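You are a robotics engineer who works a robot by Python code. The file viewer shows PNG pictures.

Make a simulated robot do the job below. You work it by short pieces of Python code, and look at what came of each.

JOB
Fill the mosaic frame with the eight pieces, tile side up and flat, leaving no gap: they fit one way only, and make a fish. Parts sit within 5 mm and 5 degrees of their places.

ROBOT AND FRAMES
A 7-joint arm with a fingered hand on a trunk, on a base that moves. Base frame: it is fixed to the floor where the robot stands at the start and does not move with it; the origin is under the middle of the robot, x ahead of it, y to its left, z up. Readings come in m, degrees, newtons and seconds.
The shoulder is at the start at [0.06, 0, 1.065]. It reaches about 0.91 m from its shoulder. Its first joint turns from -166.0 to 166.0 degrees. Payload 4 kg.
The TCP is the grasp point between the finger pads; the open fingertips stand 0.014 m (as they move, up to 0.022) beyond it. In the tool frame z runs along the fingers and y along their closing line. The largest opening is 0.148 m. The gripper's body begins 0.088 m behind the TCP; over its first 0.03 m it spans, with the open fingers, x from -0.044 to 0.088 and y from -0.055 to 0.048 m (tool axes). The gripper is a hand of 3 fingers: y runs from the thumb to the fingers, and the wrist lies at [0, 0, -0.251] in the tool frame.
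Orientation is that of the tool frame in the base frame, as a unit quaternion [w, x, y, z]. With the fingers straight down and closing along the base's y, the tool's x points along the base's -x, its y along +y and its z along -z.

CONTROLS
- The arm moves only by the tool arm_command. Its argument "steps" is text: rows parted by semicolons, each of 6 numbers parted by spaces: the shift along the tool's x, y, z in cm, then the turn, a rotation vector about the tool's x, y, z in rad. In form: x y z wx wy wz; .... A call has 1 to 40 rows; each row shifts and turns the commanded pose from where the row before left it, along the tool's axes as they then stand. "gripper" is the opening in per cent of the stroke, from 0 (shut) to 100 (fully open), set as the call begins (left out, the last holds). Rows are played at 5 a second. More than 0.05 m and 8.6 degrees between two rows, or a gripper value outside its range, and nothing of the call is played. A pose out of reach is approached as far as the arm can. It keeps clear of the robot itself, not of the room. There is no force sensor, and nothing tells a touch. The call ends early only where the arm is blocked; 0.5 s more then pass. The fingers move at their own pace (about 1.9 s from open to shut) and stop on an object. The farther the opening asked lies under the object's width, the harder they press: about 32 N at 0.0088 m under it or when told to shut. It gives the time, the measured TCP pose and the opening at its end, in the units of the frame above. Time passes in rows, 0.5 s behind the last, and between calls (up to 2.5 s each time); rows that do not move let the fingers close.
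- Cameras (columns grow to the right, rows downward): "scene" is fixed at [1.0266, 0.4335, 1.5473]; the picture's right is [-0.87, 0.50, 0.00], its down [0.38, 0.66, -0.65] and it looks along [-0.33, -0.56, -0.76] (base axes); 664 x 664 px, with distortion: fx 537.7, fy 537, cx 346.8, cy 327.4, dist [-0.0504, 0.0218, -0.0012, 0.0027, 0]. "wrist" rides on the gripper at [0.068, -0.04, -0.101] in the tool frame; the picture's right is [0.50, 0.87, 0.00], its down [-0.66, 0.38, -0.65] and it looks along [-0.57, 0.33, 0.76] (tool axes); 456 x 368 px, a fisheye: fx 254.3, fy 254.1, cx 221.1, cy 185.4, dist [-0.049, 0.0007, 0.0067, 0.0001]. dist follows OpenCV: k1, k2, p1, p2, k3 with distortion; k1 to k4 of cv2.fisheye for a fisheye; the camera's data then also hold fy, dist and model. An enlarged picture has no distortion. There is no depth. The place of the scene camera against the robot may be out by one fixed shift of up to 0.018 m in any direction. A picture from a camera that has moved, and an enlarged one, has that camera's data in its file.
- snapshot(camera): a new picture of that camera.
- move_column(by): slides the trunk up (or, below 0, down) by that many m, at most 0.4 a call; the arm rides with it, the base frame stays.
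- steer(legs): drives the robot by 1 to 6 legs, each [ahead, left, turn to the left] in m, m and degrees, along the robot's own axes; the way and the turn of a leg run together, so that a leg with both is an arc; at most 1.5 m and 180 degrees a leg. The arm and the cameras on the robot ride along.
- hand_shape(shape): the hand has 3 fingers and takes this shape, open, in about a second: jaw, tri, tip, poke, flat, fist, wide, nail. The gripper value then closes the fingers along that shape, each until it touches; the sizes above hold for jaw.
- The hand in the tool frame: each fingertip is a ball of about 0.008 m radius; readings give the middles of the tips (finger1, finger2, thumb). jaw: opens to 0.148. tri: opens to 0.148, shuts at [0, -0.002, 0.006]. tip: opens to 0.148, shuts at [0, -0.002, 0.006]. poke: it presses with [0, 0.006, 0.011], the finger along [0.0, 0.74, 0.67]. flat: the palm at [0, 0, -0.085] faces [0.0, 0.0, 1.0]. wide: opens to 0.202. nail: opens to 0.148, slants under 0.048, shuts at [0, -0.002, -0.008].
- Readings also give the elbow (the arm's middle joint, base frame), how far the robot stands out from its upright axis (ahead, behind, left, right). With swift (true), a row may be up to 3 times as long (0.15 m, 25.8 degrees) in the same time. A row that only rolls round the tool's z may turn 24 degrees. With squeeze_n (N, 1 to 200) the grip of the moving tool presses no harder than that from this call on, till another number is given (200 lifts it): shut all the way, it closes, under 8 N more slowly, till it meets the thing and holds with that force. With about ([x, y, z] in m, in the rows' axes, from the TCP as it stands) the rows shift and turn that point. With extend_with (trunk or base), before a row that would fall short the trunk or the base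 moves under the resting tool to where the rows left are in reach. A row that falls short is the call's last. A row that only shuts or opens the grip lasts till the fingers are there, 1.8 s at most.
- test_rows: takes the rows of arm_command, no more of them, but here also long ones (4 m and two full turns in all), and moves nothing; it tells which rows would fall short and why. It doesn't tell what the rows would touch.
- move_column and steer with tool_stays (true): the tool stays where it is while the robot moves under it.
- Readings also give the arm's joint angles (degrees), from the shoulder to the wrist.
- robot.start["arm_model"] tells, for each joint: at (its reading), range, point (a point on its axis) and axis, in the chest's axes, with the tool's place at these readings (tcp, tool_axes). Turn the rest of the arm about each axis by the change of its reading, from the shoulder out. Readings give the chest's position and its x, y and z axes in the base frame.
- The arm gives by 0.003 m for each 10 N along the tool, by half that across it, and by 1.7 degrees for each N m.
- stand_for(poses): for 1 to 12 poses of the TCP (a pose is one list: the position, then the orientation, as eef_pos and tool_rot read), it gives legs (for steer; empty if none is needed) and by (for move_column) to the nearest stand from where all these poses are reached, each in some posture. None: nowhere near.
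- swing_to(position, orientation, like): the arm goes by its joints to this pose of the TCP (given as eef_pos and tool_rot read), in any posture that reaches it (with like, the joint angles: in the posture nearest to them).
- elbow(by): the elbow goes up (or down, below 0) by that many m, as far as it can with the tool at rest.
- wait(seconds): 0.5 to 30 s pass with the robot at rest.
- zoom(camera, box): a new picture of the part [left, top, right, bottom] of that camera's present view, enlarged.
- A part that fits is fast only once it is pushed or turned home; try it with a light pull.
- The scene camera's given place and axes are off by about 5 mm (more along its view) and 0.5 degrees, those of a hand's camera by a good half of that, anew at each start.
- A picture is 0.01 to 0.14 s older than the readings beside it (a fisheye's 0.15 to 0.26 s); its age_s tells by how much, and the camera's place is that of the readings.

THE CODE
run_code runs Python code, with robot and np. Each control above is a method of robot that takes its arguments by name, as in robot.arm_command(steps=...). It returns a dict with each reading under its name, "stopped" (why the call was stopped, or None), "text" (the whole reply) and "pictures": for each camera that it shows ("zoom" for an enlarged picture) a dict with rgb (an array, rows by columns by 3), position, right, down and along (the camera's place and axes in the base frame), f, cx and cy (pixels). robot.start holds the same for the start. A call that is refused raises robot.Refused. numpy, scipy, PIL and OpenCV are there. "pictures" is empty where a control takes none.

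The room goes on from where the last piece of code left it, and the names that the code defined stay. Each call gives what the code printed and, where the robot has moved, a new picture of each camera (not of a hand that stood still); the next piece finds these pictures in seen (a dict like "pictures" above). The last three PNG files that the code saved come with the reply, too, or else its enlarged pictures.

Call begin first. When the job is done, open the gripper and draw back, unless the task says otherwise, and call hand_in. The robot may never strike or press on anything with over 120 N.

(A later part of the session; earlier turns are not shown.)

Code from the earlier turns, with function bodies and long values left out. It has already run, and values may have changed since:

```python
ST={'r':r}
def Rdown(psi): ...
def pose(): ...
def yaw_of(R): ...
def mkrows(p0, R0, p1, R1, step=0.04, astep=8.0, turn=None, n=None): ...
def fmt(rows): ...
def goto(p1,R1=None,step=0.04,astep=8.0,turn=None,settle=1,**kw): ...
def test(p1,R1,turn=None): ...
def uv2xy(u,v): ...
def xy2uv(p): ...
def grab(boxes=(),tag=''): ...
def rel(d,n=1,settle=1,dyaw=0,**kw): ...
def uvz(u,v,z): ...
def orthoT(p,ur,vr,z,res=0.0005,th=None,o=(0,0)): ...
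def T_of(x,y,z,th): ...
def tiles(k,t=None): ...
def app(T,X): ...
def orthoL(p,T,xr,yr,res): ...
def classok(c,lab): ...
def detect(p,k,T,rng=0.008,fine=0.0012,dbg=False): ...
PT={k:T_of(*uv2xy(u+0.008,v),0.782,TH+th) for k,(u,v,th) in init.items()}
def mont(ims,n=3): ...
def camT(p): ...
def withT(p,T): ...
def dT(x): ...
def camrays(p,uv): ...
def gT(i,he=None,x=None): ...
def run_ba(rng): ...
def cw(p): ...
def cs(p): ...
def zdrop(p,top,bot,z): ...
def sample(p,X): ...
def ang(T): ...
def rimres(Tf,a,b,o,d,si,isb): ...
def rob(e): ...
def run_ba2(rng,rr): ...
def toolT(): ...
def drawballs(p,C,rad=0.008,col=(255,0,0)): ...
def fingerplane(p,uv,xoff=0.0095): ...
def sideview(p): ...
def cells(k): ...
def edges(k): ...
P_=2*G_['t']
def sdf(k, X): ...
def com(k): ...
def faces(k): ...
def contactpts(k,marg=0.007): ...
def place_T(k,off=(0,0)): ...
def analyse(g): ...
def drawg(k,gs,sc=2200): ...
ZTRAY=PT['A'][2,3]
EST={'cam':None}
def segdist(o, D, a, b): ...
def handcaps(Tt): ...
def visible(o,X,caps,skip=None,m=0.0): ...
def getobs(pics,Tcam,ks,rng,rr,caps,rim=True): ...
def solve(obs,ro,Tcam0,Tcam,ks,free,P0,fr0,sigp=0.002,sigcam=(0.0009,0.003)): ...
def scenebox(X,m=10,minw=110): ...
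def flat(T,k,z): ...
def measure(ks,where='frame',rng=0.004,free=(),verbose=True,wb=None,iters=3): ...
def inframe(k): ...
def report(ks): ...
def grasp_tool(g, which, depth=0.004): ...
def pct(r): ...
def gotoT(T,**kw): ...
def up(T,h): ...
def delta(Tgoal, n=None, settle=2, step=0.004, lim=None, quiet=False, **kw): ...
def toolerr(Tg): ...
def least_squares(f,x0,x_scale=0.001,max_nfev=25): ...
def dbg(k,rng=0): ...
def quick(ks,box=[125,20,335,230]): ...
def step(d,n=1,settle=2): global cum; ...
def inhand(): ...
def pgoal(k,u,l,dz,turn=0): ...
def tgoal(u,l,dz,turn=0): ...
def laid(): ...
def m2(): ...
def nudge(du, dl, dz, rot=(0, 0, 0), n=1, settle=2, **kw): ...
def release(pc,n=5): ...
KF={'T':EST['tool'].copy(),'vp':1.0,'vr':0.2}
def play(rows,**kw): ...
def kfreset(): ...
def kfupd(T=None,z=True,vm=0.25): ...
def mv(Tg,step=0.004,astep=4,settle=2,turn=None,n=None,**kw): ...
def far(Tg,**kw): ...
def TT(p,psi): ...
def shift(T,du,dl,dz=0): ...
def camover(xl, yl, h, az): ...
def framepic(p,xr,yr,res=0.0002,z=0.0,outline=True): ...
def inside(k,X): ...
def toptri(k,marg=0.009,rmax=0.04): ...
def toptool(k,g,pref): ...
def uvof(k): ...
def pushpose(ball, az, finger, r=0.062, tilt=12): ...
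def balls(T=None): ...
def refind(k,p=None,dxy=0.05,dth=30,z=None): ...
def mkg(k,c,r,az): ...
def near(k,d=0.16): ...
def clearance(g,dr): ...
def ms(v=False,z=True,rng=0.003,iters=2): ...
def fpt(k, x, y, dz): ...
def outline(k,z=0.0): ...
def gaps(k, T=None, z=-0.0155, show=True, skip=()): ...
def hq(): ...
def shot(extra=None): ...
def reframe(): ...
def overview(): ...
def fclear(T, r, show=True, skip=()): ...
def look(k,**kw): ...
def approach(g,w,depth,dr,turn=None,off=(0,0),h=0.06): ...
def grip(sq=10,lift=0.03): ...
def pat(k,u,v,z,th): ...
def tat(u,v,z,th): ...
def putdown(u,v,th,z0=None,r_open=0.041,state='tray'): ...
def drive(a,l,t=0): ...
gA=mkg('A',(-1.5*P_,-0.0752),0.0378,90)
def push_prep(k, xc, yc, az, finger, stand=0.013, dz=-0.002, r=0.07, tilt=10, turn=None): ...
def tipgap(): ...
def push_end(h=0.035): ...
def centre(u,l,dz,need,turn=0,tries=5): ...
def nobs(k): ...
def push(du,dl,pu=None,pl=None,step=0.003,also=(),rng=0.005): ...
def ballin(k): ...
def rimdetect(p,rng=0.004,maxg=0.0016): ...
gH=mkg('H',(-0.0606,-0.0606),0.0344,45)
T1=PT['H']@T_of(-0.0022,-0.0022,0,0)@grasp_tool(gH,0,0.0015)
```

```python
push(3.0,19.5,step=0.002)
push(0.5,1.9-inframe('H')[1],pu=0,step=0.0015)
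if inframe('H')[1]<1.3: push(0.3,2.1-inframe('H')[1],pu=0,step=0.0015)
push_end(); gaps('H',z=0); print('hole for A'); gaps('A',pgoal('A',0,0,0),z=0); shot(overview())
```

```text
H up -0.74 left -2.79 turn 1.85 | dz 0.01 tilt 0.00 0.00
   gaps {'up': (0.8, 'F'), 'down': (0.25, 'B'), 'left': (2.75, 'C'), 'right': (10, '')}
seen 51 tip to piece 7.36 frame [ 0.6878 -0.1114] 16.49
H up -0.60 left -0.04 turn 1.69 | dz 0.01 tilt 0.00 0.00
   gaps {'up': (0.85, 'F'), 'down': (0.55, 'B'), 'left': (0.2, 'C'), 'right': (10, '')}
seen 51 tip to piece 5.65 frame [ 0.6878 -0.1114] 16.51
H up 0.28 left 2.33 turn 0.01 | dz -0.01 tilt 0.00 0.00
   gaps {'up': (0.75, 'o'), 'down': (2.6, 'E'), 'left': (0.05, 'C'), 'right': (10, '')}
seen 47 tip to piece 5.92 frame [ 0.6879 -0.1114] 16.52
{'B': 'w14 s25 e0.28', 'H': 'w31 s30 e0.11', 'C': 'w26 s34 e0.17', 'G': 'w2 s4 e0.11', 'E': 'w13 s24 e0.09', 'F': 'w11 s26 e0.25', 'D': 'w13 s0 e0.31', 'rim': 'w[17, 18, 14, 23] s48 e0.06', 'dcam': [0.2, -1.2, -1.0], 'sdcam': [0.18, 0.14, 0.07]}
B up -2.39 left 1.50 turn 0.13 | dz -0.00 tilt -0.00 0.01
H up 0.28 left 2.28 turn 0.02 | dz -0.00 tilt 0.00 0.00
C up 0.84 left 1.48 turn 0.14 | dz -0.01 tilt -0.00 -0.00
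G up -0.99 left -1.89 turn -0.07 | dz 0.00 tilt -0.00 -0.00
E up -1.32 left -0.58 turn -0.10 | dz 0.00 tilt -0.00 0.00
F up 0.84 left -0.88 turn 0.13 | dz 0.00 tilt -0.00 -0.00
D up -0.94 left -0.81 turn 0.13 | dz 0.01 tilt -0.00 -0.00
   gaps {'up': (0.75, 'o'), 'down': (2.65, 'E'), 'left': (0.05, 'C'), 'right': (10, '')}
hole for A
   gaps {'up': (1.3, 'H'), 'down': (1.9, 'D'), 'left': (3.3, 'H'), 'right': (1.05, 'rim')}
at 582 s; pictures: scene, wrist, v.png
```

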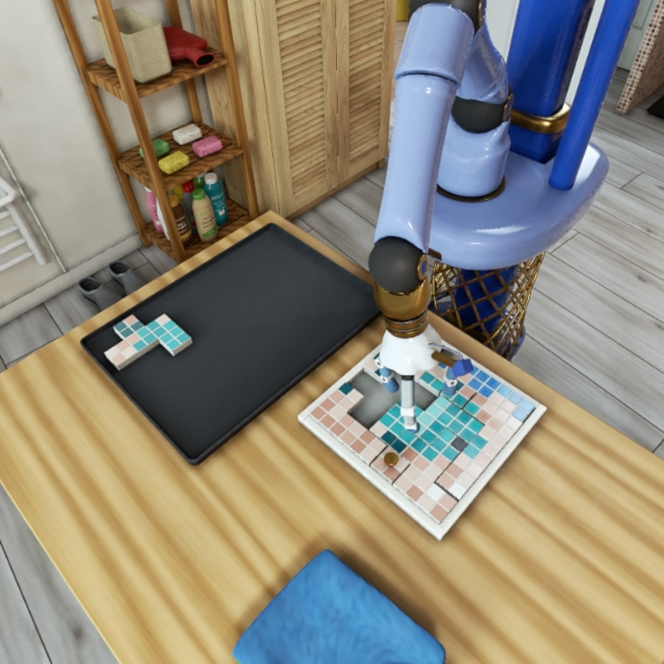

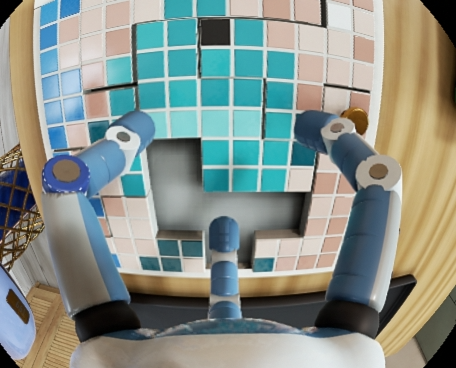

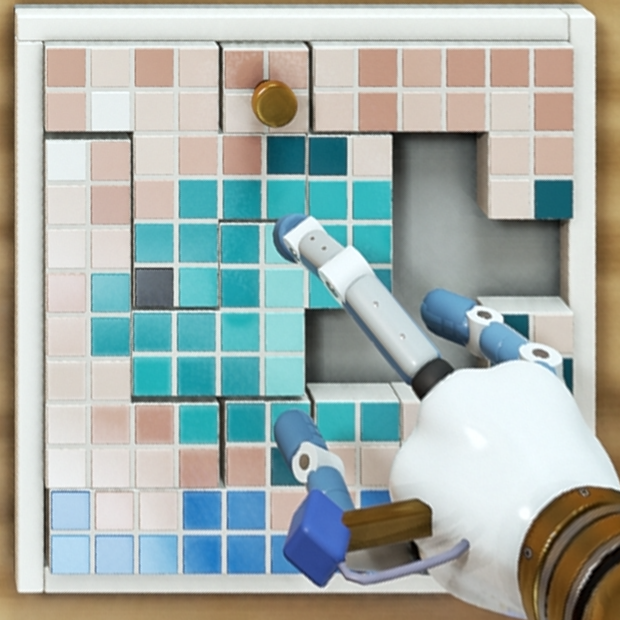

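```python
push_prep('H',3*P_,3.3*P_,180,'th',stand=0.011,r=0.05,tilt=14)
push(tipgap()-6.8+0.7,0,pu=0.6,step=0.0015)
if inframe('H')[0]<0.6: push(max(0,tipgap()-6.5)+0.6,0,pu=0.4,step=0.0015)
push_end(); gaps('A',pgoal('A',0,0,0),z=0)
mv(up(KF['T'],0.05),step=0.02,settle=0); far(TT(uvz(0.68,-0.42,0.90),-60),settle=0,gripper=pct(0.046))
b=drive(0,-0.20); b=drive(0.206-b[0],0)
for w in range(3):
    T=PT['A']@grasp_tool(gA,w,0.0); print(w,round(yaw_of(T[:3,:3])),test(T[:3,3],T[:3,:3])[:70])
```

```text
fingers (side, height): [('f1', {'C': (-12.3, 8.2)}), ('f2', {'H': (13.1, 8.1)}), ('th', {'H': (11.5, -10.0)})]
far err mm [-0.2  0.3  0.3] yaw -73.2 joints [-28.3, 37.7, 0.4, 101.5, -14.3, 29.4, 41.0]
far err mm [-1.1  0.2  0.5] yaw -73.5 joints [-29.1, 40.8, -0.6, 101.6, -14.7, 26.2, 42.1]
{'B': 'w7 s27 e0.28', 'H': 'w24 s26 e0.11', 'C': 'w22 s33 e0.18', 'G': 'w5 s0 e0.24', 'E': 'w3 s28 e0.11', 'F': 'w18 s24 e0.27', 'D': 'w1 s0 e0.02', 'rim': 'w[24, 0, 13, 6] s62 e0.03', 'dcam': [-0.3, -0.8, -0.9], 'sdcam': [0.2, 0.16, 0.09]}
tool-goal mm [-1.03  1.35  0.96] deg [-0.18  0.11 -0.06]
tool-goal mm [ 1.02 -0.38 -0.73] deg [-0.15  0.17 -0.07]
tip to piece 10.52
H up 0.73 left 2.19 turn 0.11 | dz -0.01 tilt -0.00 0.00
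   gaps {'up': (0.25, 'o'), 'down': (2.85, 'E'), 'left': (0.2, 'C'), 'right': (10, '')}
seen 51 tip to piece 6.81 frame [ 0.6878 -0.1114] 16.52
{'B': 'w6 s26 e0.28', 'H': 'w24 s24 e0.11', 'C': 'w23 s34 e0.17', 'G': 'w7 s0 e0.25', 'E': 'w3 s30 e0.12', 'F': 'w23 s24 e0.26', 'D': 'w2 s0 e0.08', 'rim': 'w[30, 0, 15, 18] s60 e0.03', 'dcam': [-1.4, -1.1, -1.7], 'sdcam': [0.21, 0.17, 0.09]}
B up -2.16 left 1.58 turn 0.06 | dz -0.00 tilt -0.00 0.01
H up 0.77 left 2.17 turn 0.11 | dz -0.01 tilt 0.00 0.00
C up 0.91 left 1.48 turn 0.11 | dz -0.01 tilt 0.00 -0.00
G up -0.96 left -1.59 turn 0.06 | dz 0.00 tilt -0.00 0.00
E up -1.17 left -0.50 turn -0.07 | dz 0.01 tilt -0.00 0.00
F up 0.87 left -0.80 turn 0.03 | dz 0.01 tilt -0.00 -0.00
D up -0.58 left -0.60 turn 0.38 | dz -0.00 tilt -0.00 -0.00
   gaps {'up': (1.85, 'H'), 'down': (1.4, 'D'), 'left': (3.1, 'H'), 'right': (1.05, 'rim')}
far err mm [ 1.7 -0.4 -0.8] yaw -59.9 joints [18.1, 26.1, 10.3, 109.0, -5.7, 45.1, -17.6]
None [ 0.194  -0.5571] 17.1 [0.549, 0.328, 0.321, 0.306]
None [ 0.2029 -0.5534] 17.3 [0.549, 0.328, 0.321, 0.306]
0 76 every row is in reach
fingertips at the last pose, as now bent (base f
1 -164 every row is in reach
fingertips at the last pose, as now bent (base f
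2 -44 every row is in reach
fingertips at the last pose, as now bent (base f
at 597 s; pictures: scene, wrist, 1683_zoom.png, 1684_zoom.png, 1685_zoom.png
```

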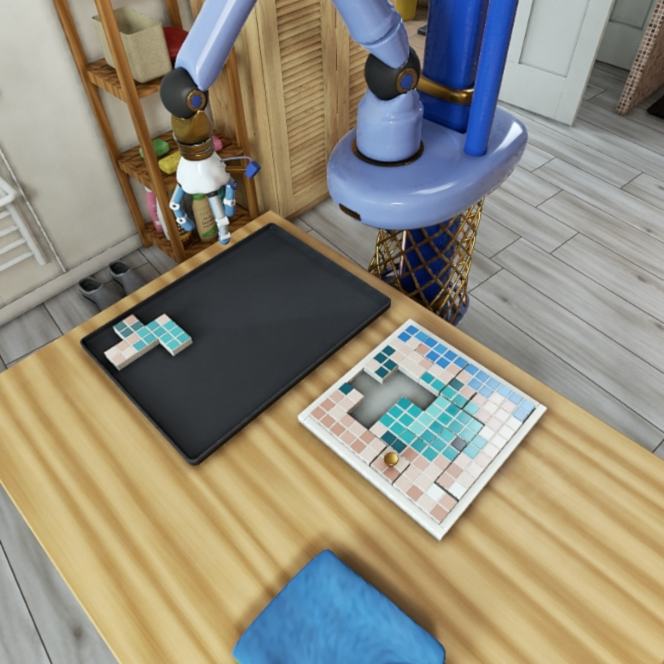

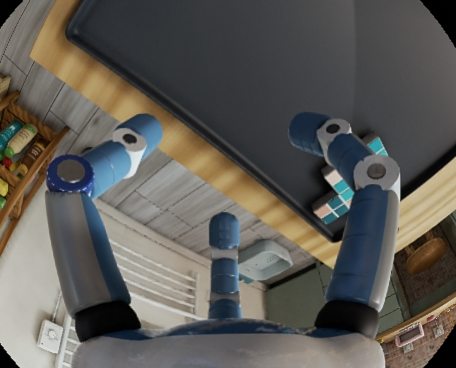

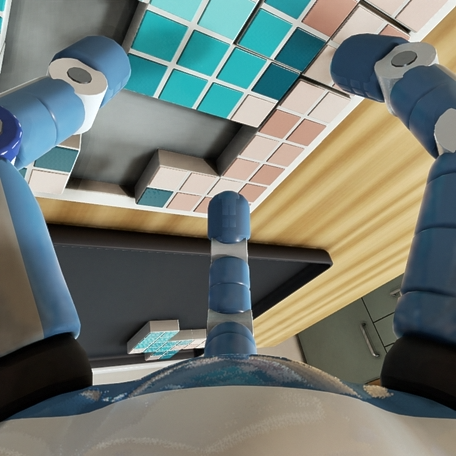

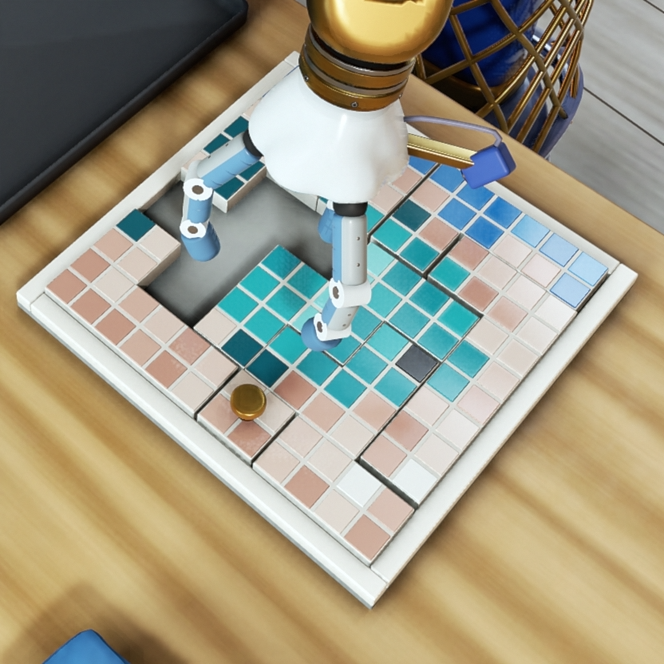

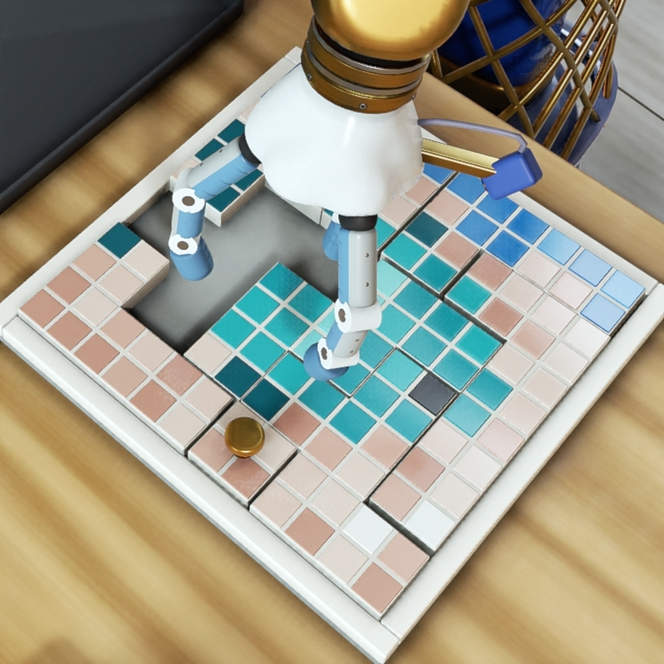

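```python
approach(gA,2,0.0,0.008,h=0.05)
```

```text
fingers (side, height): [('f1', {'A': (14.9, -11.2)}), ('f2', {'A': (10.9, -11.2)}), ('th', {'A': (10.9, -11.2)})]
far err mm [-1.6 -1.7  1.8] yaw -43.9 joints [7.4, 72.5, 11.5, 32.3, -11.3, 75.9, -30.0]
far err mm [-1.  -0.4  1.7] yaw -43.9 joints [7.1, 75.8, 11.2, 31.7, -11.4, 73.2, -29.9]
{'A': 'w34 s15 e0.15', 'dcam': [0.3, -1.3, -0.7], 'sdcam': [0.33, 0.35, 0.18]}
tool-goal mm [-1.7   1.58  1.53] deg [-0.07  0.08 -0.13]
tool-goal mm [-0.07  0.39 -0.46] deg [-0.18  0.1  -0.17]
tool-goal mm [ 0.75 -0.87 -0.11] deg [ 0.01 -0.21  0.32]
tool-goal mm [ 0.3   0.56 -0.21] deg [-0.03 -0.18  0.19]
at 603 s; pictures: scene, wrist, 1716_zoom.png, 1717_zoom.png, 1718_zoom.png
```

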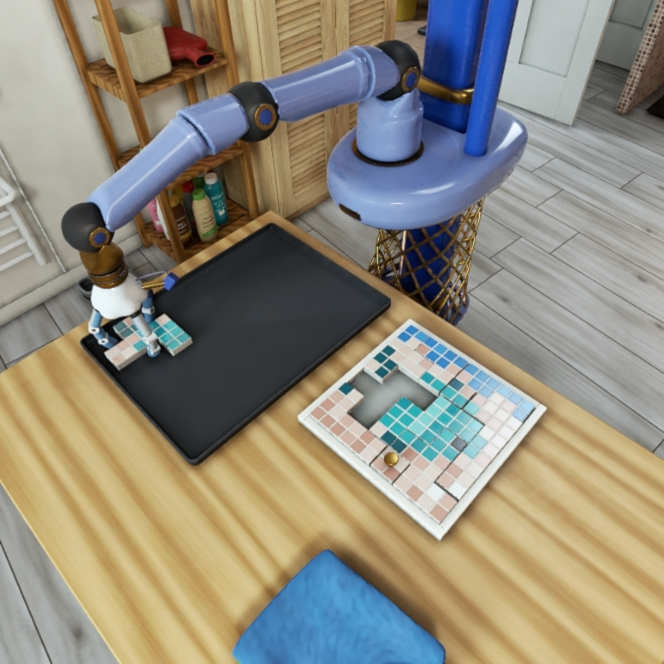

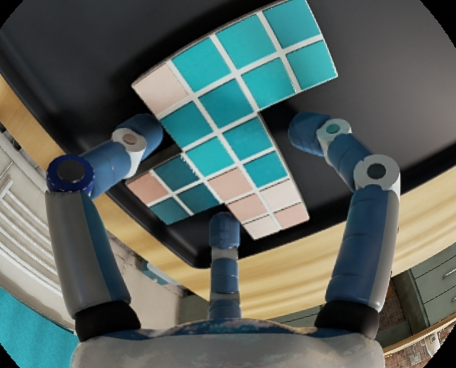

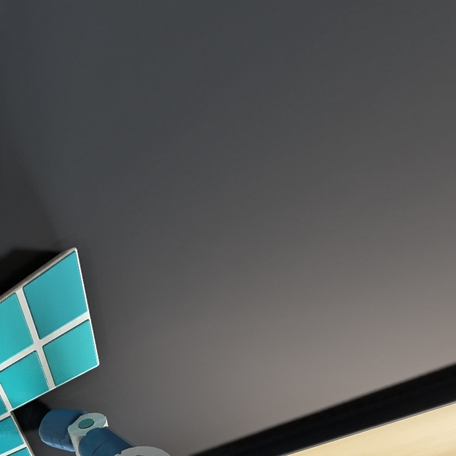

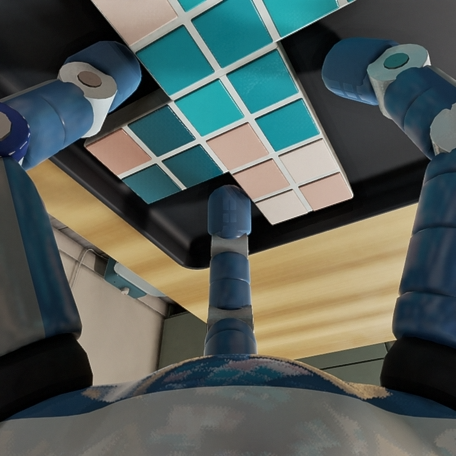

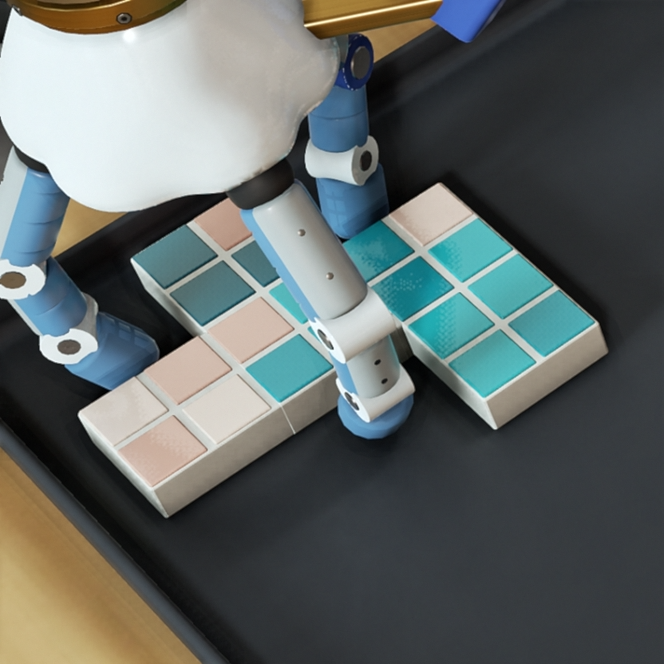

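```python
grip(10,lift=0.028)
T=tgoal(0,1.2,68); print(test(T[:3,3],T[:3,:3]))
```

```text
0.056 [[0.0314, 0.0176, 0.0067], [-0.0273, 0.0131, 0.0052], [-0.0005, -0.0352, 0.0046]]
in hand: shift mm [ 1.5 -1.2] rot deg [ 0.21 -0.03  0.13] tip depth [2.1 0.6 0.2] tip gap [4.4 5.4 6.9] open 0.056
{'A': 'w20 s9 e0.10', 'dcam': [-0.6, -0.3, -0.7], 'sdcam': [0.62, 0.43, 0.57]}
in hand: shift mm [ 1.9 -0.9] rot deg [ 0.01 -1.4  -0.4 ] tip depth [1.  1.9 0.6] tip gap [6.3 5.  5.9] open 0.0558
height 0.029249454022441723
every row is in reach
fingertips at the last pose, as now bent (base frame): [[0.726, 0.061, 0.849], [0.766, 0.016, 0.849], [0.713, 0.001, 0.849]]
at 609 s; pictures: scene, wrist, 1730_zoom.png, 1731_zoom.png, 1732_zoom.png
```

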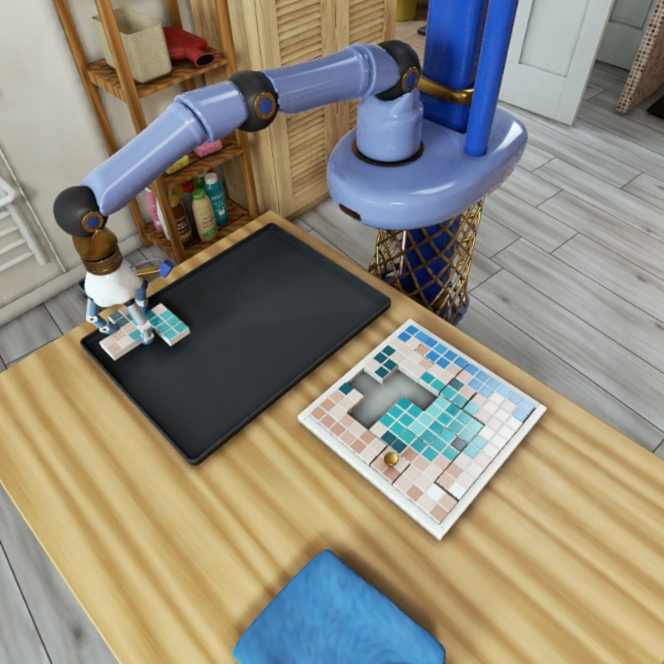

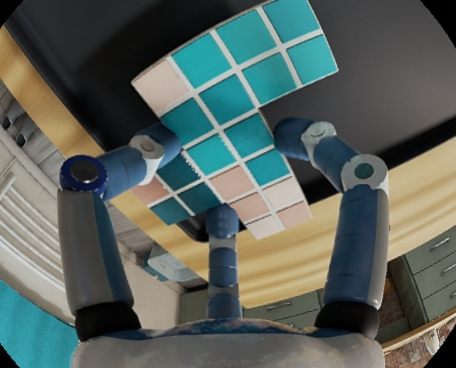

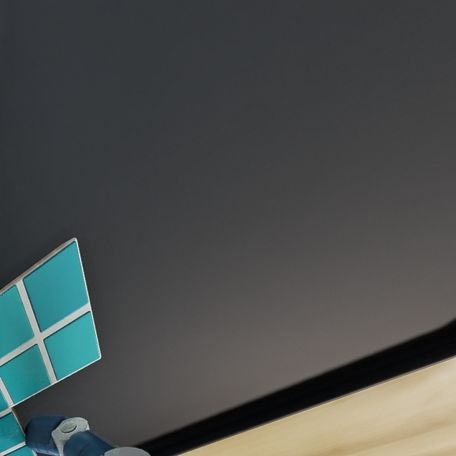

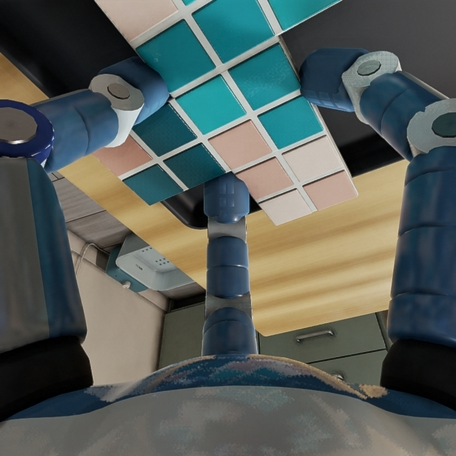

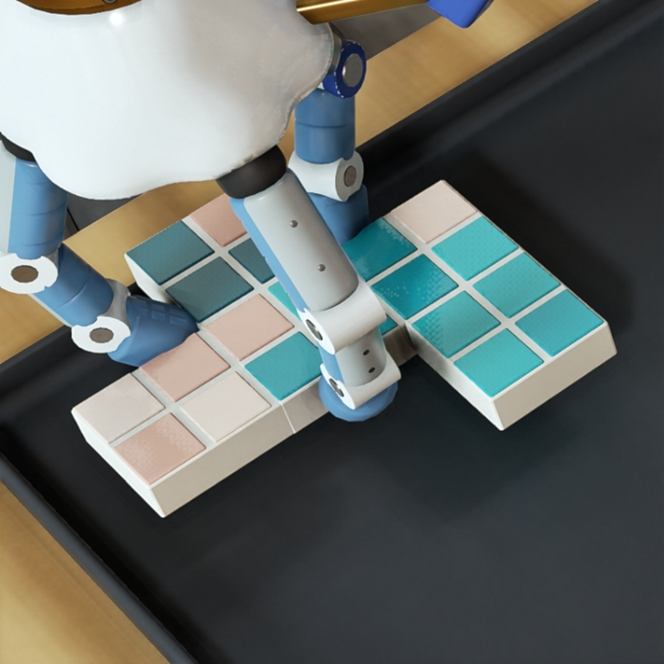

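```python
mv(shift(KF['T'],-25,0,45),step=0.012,settle=0)
far(tgoal(0,1.2,68),step=0.025,settle=0); far(tgoal(0,1.2,30),step=0.012,settle=3); ms(True,rng=0.006,iters=3); inhand(); gaps('A')
```

```text
far err mm [-0.3 -2.3  0.5] yaw -43.7 joints [-31.3, 51.1, 11.9, 72.3, -9.4, 57.0, 14.9]
far err mm [ 0.5 -1.7  1.8] yaw -43.7 joints [-31.6, 54.9, 11.3, 72.5, -9.9, 53.0, 15.0]
{'B': 'w7 s10 e0.28', 'H': 'w11 s29 e0.17', 'C': 'w7 s17 e0.17', 'G': 'w0 s13 e0.09', 'E': 'w3 s15 e0.10', 'F': 'w2 s13 e0.32', 'D': 'w10 s3 e0.26', 'A': 'w20 s19 e0.14', 'rim': 'w[13, 0, 0, 21] s11 e0.07', 'dcam': [0.9, -0.9, -0.7], 'sdcam': [0.2, 0.17, 0.12]}
A up -0.05 left 0.94 turn -0.19 | dz 30.23 tilt 0.92 0.52
in hand: shift mm [ 1.6 -0.3] rot deg [ 0.26 -0.27 -0.02] tip depth [-0.1  0.5  0.5] tip gap [5.  5.9 6.3] open 0.0548
   gaps {'up': (1.6, 'H'), 'down': (1.25, 'D'), 'left': (1.6, 'H'), 'right': (2.15, 'rim')}
at 615 s; pictures: scene, wrist, 1741_zoom.png, 1742_zoom.png, 1743_zoom.png
```

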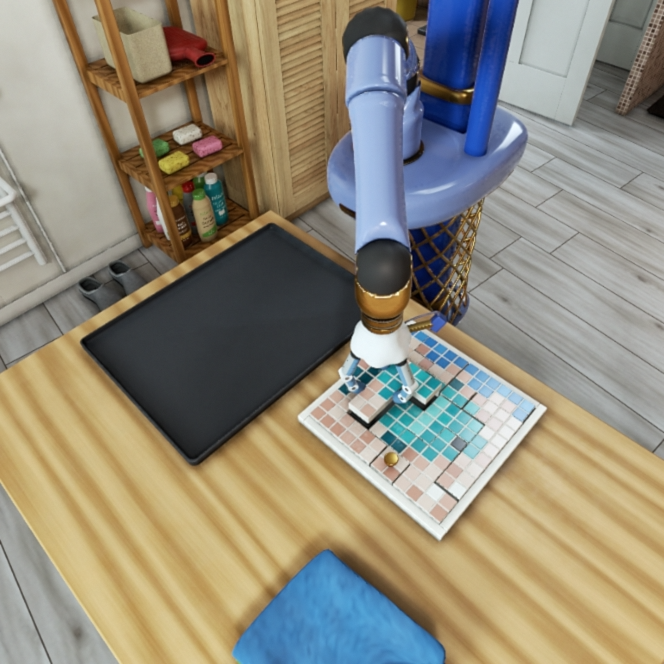

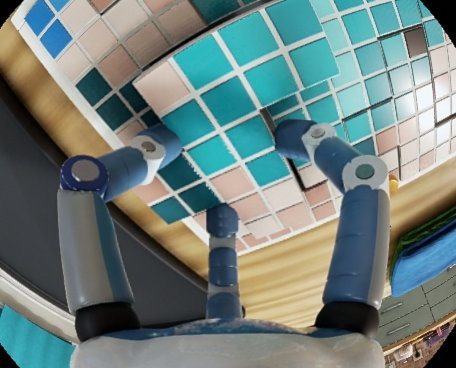

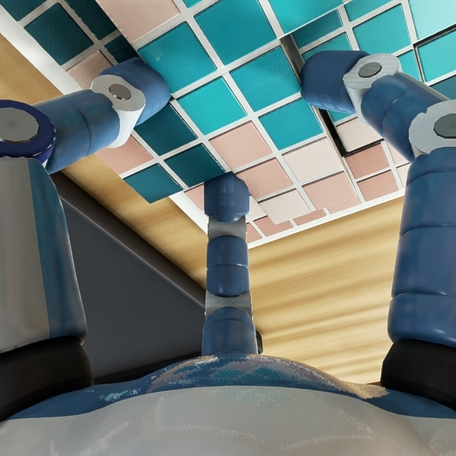

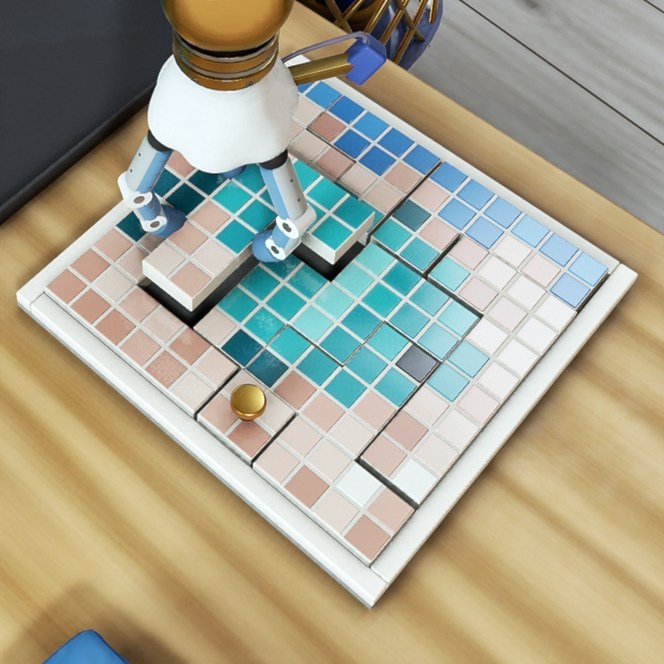

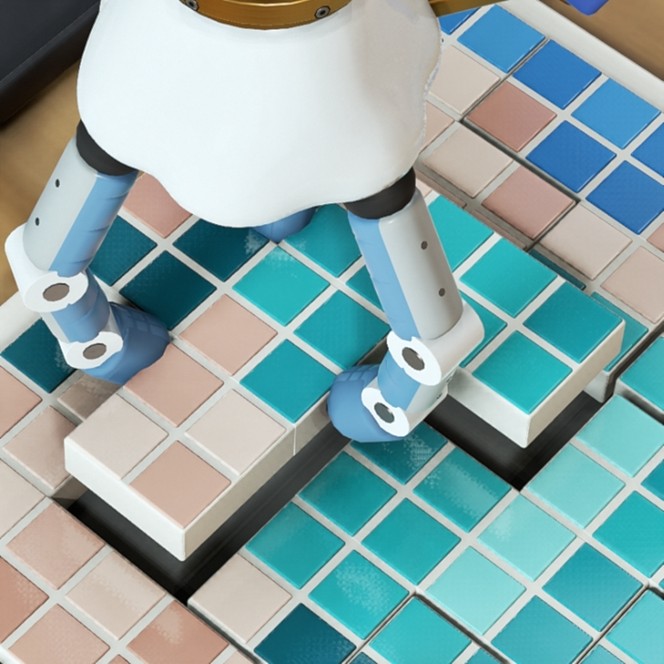

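```python
ok=centre(0.15,1.1,18,1.0); print(ok); inhand()
```

```text
A up 1.37 left 2.07 turn 0.52 | dz 16.65 tilt -0.11 -0.59
   gaps {'up': (-0.1, 'F'), 'down': (2.8, 'D'), 'left': (0.65, 'H'), 'right': (3.0, 'rim')}
A up 1.39 left 2.23 turn -0.44 | dz 18.45 tilt 0.38 0.14
   gaps {'up': (-0.25, 'H'), 'down': (2.55, 'D'), 'left': (0.2, 'H'), 'right': (3.15, 'rim')}
A up 1.12 left 1.05 turn -0.41 | dz 18.38 tilt 0.46 0.23
   gaps {'up': (0.05, 'H'), 'down': (2.6, 'D'), 'left': (1.3, 'H'), 'right': (2.0, 'rim')}
A up 0.27 left 0.25 turn 0.18 | dz 17.95 tilt -0.18 -0.32
   gaps {'up': (1.4, 'F'), 'down': (1.85, 'D'), 'left': (2.75, 'H'), 'right': (1.2, 'rim')}
True
in hand: shift mm [ 1.6 -0.3] rot deg [-0.52 -0.4  -0.23] tip depth [ 0.1  0.3 -0.4] tip gap [4.5 5.6 6.2] open 0.0541
at 619 s; pictures: scene, wrist, 1770_zoom.png, 1771_zoom.png, 1772_zoom.png
```

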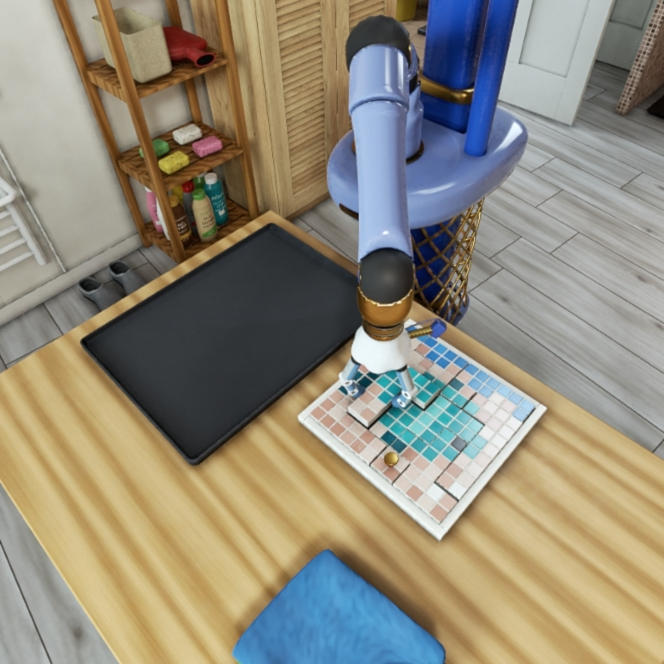

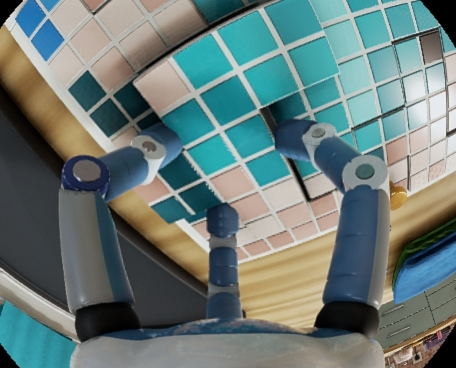

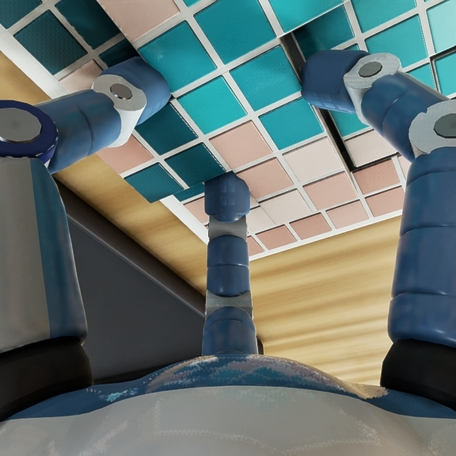

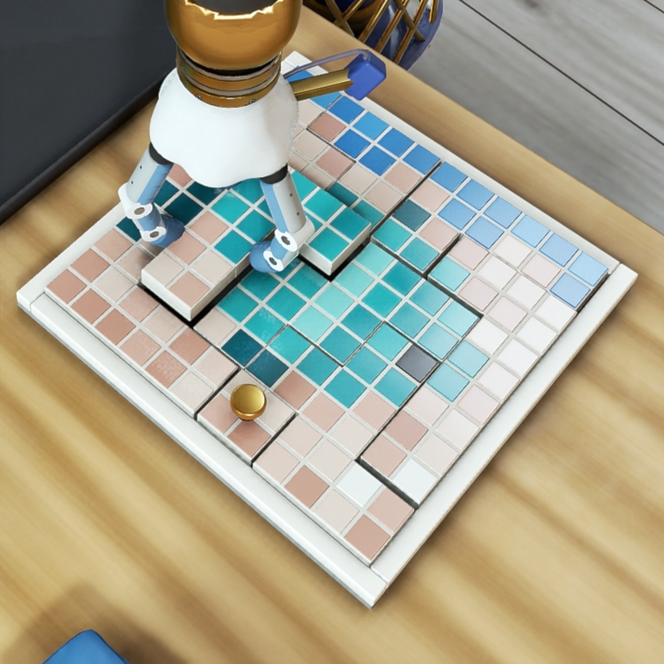

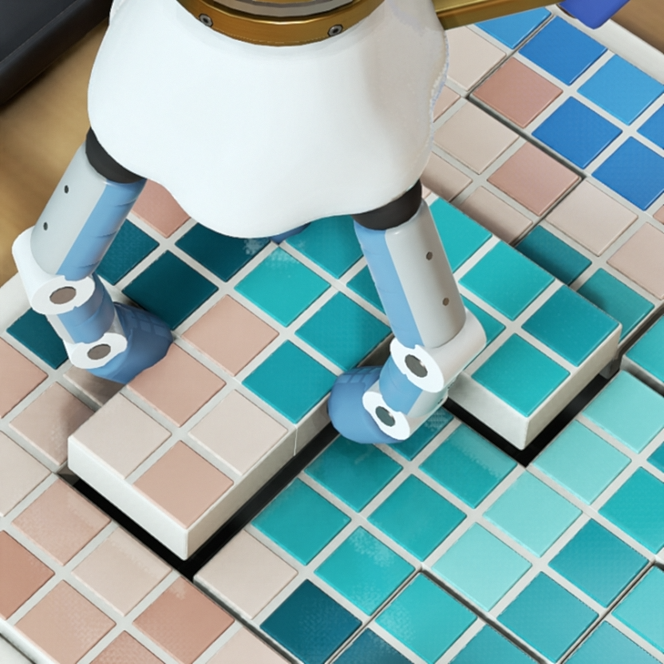

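```python
mv(tgoal(0.1,1.2,13.3),step=0.0016); ms(); g=gaps('A'); inhand()
e=inframe('A')
if min(v[0] for v in g.values())>0.0 and max(abs(e[4]),abs(e[5]))<1.0:
    mv(tgoal(0.1,1.7,11.2),step=0.0016); ms(); g=gaps('A'); inhand()
```

```text
A up 1.35 left 0.09 turn 0.11 | dz 13.19 tilt 0.10 0.16
   gaps {'up': (0.3, 'H'), 'down': (2.85, 'D'), 'left': (2.7, 'H'), 'right': (1.15, 'rim')}
in hand: shift mm [ 1.8 -0.4] rot deg [-0.42 -0.28 -0.27] tip depth [ 0.4  0.4 -0.1] tip gap [4.4 5.7 6.3] open 0.0541
A up -0.01 left 0.82 turn -0.22 | dz 12.30 tilt -0.08 -0.08
   gaps {'up': (1.3, 'H'), 'down': (1.55, 'D'), 'left': (1.6, 'H'), 'right': (1.75, 'rim')}
in hand: shift mm [ 1.7 -0.3] rot deg [-0.45 -0.4  -0.23] tip depth [-0.   0.4 -0.2] tip gap [5.5 5.6 6.3] open 0.054
at 621 s; pictures: scene, wrist, 1785_zoom.png, 1786_zoom.png, 1787_zoom.png
```

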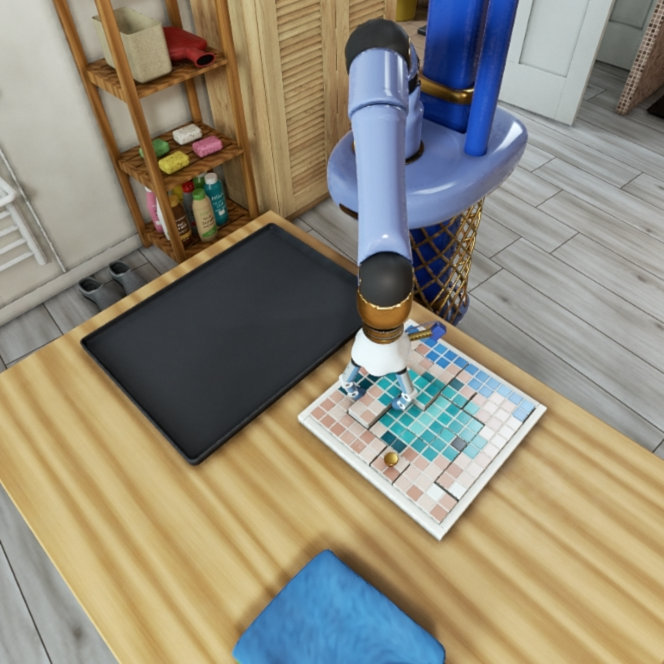

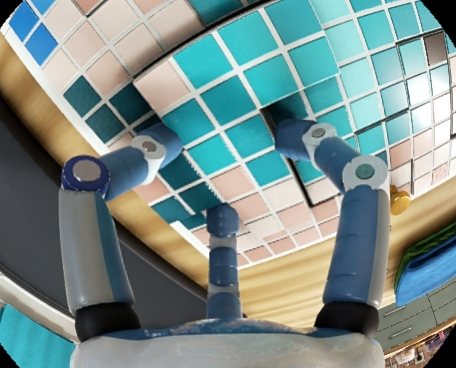

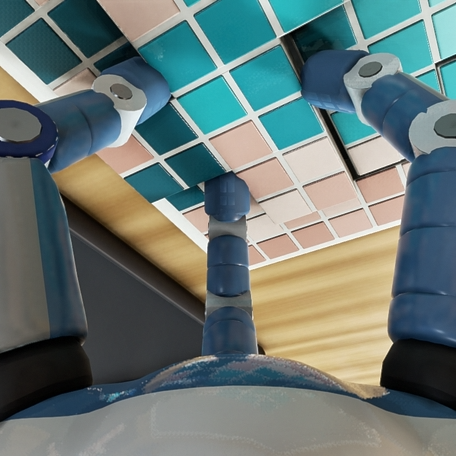

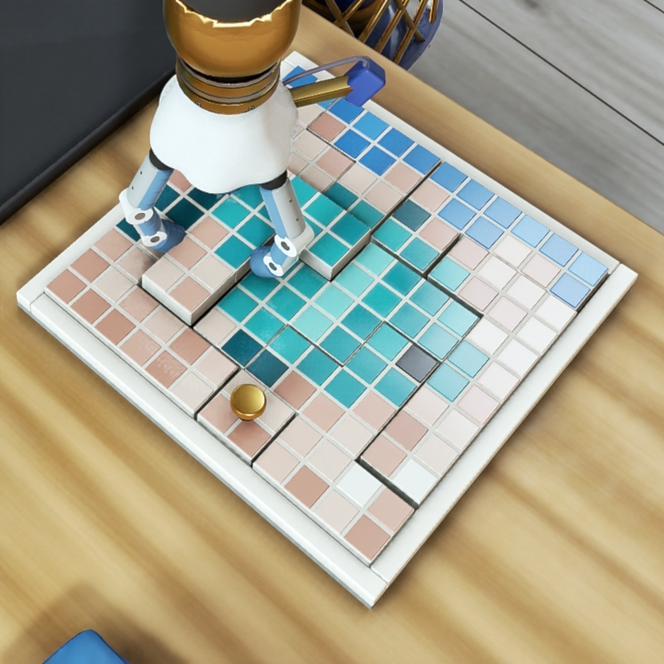

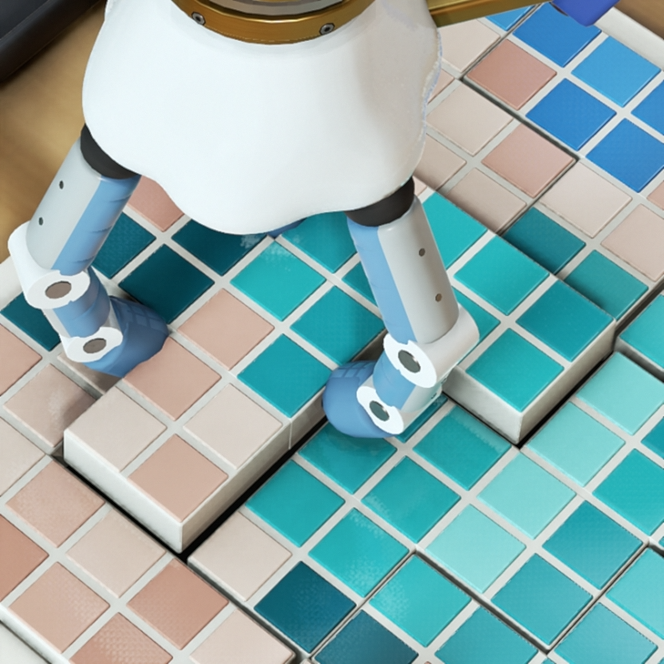

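```python
for i in range(3):
    mv(tgoal(0.1,1.8,10.9),step=0.0016); ms(); g=gaps('A'); inhand(); e=inframe('A')
    if e[3]<11.7 and e[1]>1.2: break
```

```text
A up -0.22 left 1.43 turn -0.27 | dz 12.40 tilt -0.37 0.30
   gaps {'up': (1.55, 'H'), 'down': (1.0, 'D'), 'left': (1.05, 'H'), 'right': (2.25, 'rim')}
in hand: shift mm [ 1.6 -0.2] rot deg [ 0.04 -0.44 -0.18] tip depth [0.5 0.5 0.3] tip gap [5.5 6.3 6.3] open 0.0553
A up -0.28 left 1.48 turn -0.21 | dz 11.95 tilt -0.01 -0.64
   gaps {'up': (1.35, 'H'), 'down': (1.3, 'D'), 'left': (0.95, 'H'), 'right': (2.4, 'rim')}
in hand: shift mm [ 1.6 -0.4] rot deg [-0.21 -0.65 -0.25] tip depth [ 0.1 -0.3  0.3] tip gap [4.5 4.5 6.1] open 0.0553
A up -0.15 left 1.48 turn -0.21 | dz 12.17 tilt -0.06 -0.28
   gaps {'up': (1.35, 'H'), 'down': (1.3, 'D'), 'left': (0.95, 'H'), 'right': (2.4, 'rim')}
in hand: shift mm [ 1.6 -0.5] rot deg [-0.29 -0.71 -0.25] tip depth [ 0.2 -0.1  0.3] tip gap [4.5 4.5 6.2] open 0.0556
at 623 s; pictures: scene, wrist, 1807_zoom.png, 1808_zoom.png, 1809_zoom.png
```

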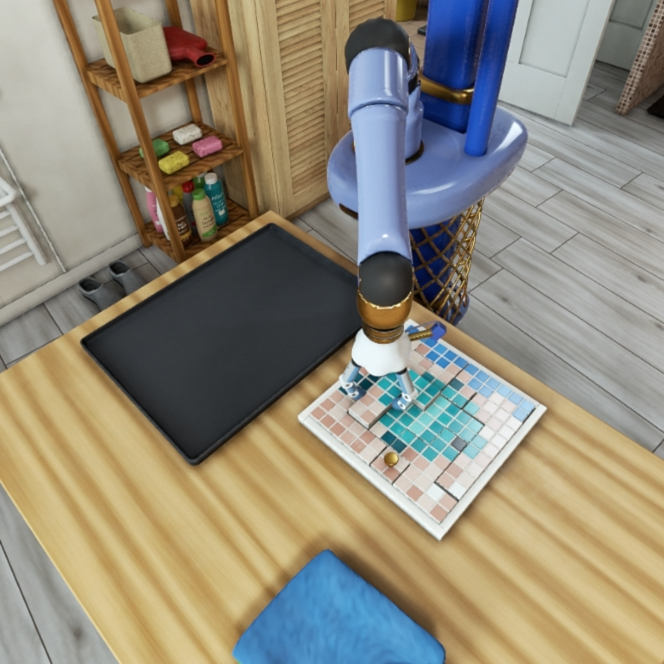

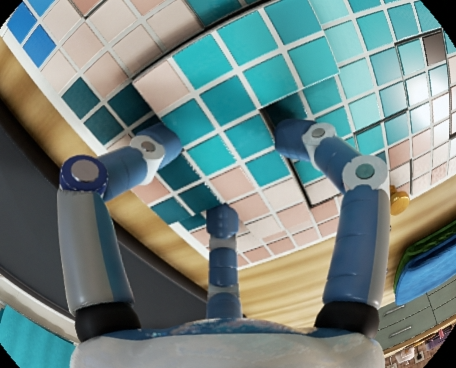

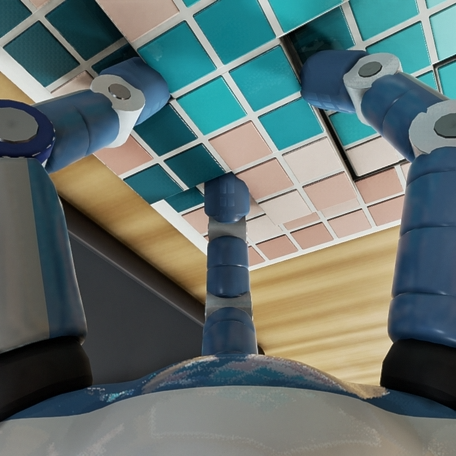

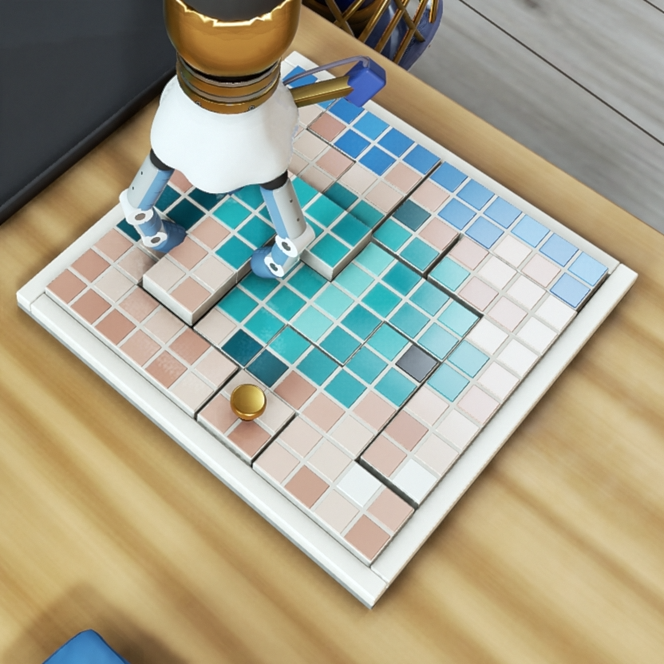

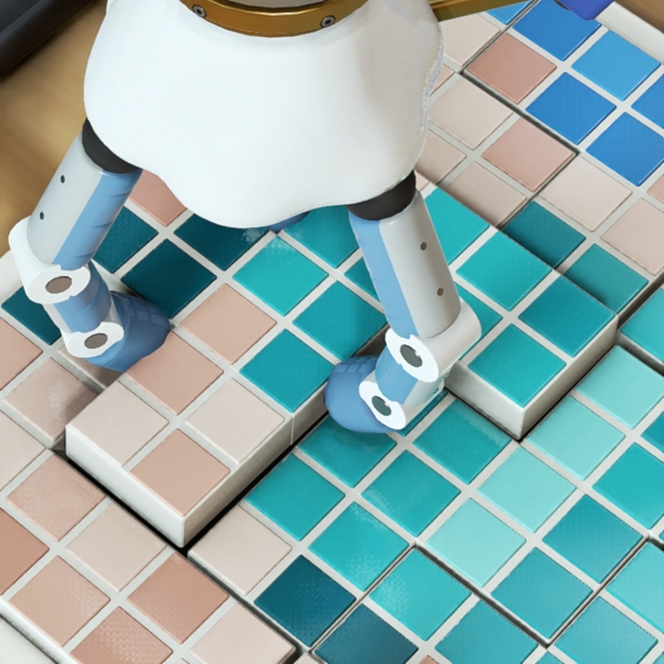

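```python
print(ST['r']['fingertips'], KF['T'][:3,3], EST['tool'][:3,3], toolT()[:3,3])
```

```text
[[0.0316, 0.0184, 0.005], [-0.0274, 0.0128, 0.004], [-0.0003, -0.0336, 0.005]] [0.73455638 0.02376527 0.7976762 ] [0.73445019 0.02347558 0.79856568] [0.7354 0.0217 0.7979]
at 623 s; pictures: none, as the robot has not moved
```

```python
mv(up(KF['T'],0.001),step=0.0016); ms(); g=gaps('A'); inhand(); e=inframe('A')
if e[3]<13.0 and g['right'][0]>1.6:
    release(pct(0.042),6)
    mv(up(KF['T'],0.012),step=0.004)
    measure(laid(),free=['A'],rng=0.005); report(laid())
```

```text
A up -0.14 left 1.50 turn -0.20 | dz 12.25 tilt -0.13 -0.15
   gaps {'up': (1.4, 'H'), 'down': (1.3, 'D'), 'left': (1.0, 'H'), 'right': (2.4, 'rim')}
in hand: shift mm [ 1.7 -0.5] rot deg [-0.24 -0.71 -0.26] tip depth [ 0.1 -0.1  0.3] tip gap [4.5 4.5 6.2] open 0.0556
0.0692 [[0.0372, 0.0207, 0.0057], [-0.0379, 0.0224, 0.0067], [0.0001, -0.0416, 0.0055]]
{'B': 'w5 s10 e0.31', 'A': 'w28 s25 e0.15', 'H': 'w16 s30 e0.17', 'C': 'w7 s18 e0.17', 'G': 'w0 s15 e0.21', 'E': 'w2 s15 e0.13', 'F': 'w11 s14 e0.28', 'D': 'w12 s1 e0.18', 'rim': 'w[12, 0, 0, 34] s10 e0.08', 'dcam': [1.0, -0.9, -1.5], 'sdcam': [0.19, 0.16, 0.1]}
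B up -2.75 left 0.85 turn 0.40 | dz 0.01 tilt -0.00 0.00
A up -0.38 left 2.53 turn 0.33 | dz -0.03 tilt -0.12 0.13
H up 0.35 left 1.91 turn 0.33 | dz -0.03 tilt 0.00 0.00
C up 0.39 left 1.37 turn 0.31 | dz -0.00 tilt 0.00 -0.00
G up -1.11 left -2.28 turn 0.29 | dz 0.00 tilt -0.00 0.00
E up -1.64 left -1.24 turn 0.12 | dz 0.00 tilt -0.00 0.00
F up 0.70 left -0.85 turn 0.14 | dz 0.02 tilt -0.00 0.00
D up -0.76 left -1.17 turn 0.09 | dz 0.01 tilt -0.00 -0.00
at 628 s; pictures: scene, wrist, 1823_zoom.png, 1824_zoom.png, 1825_zoom.png
```

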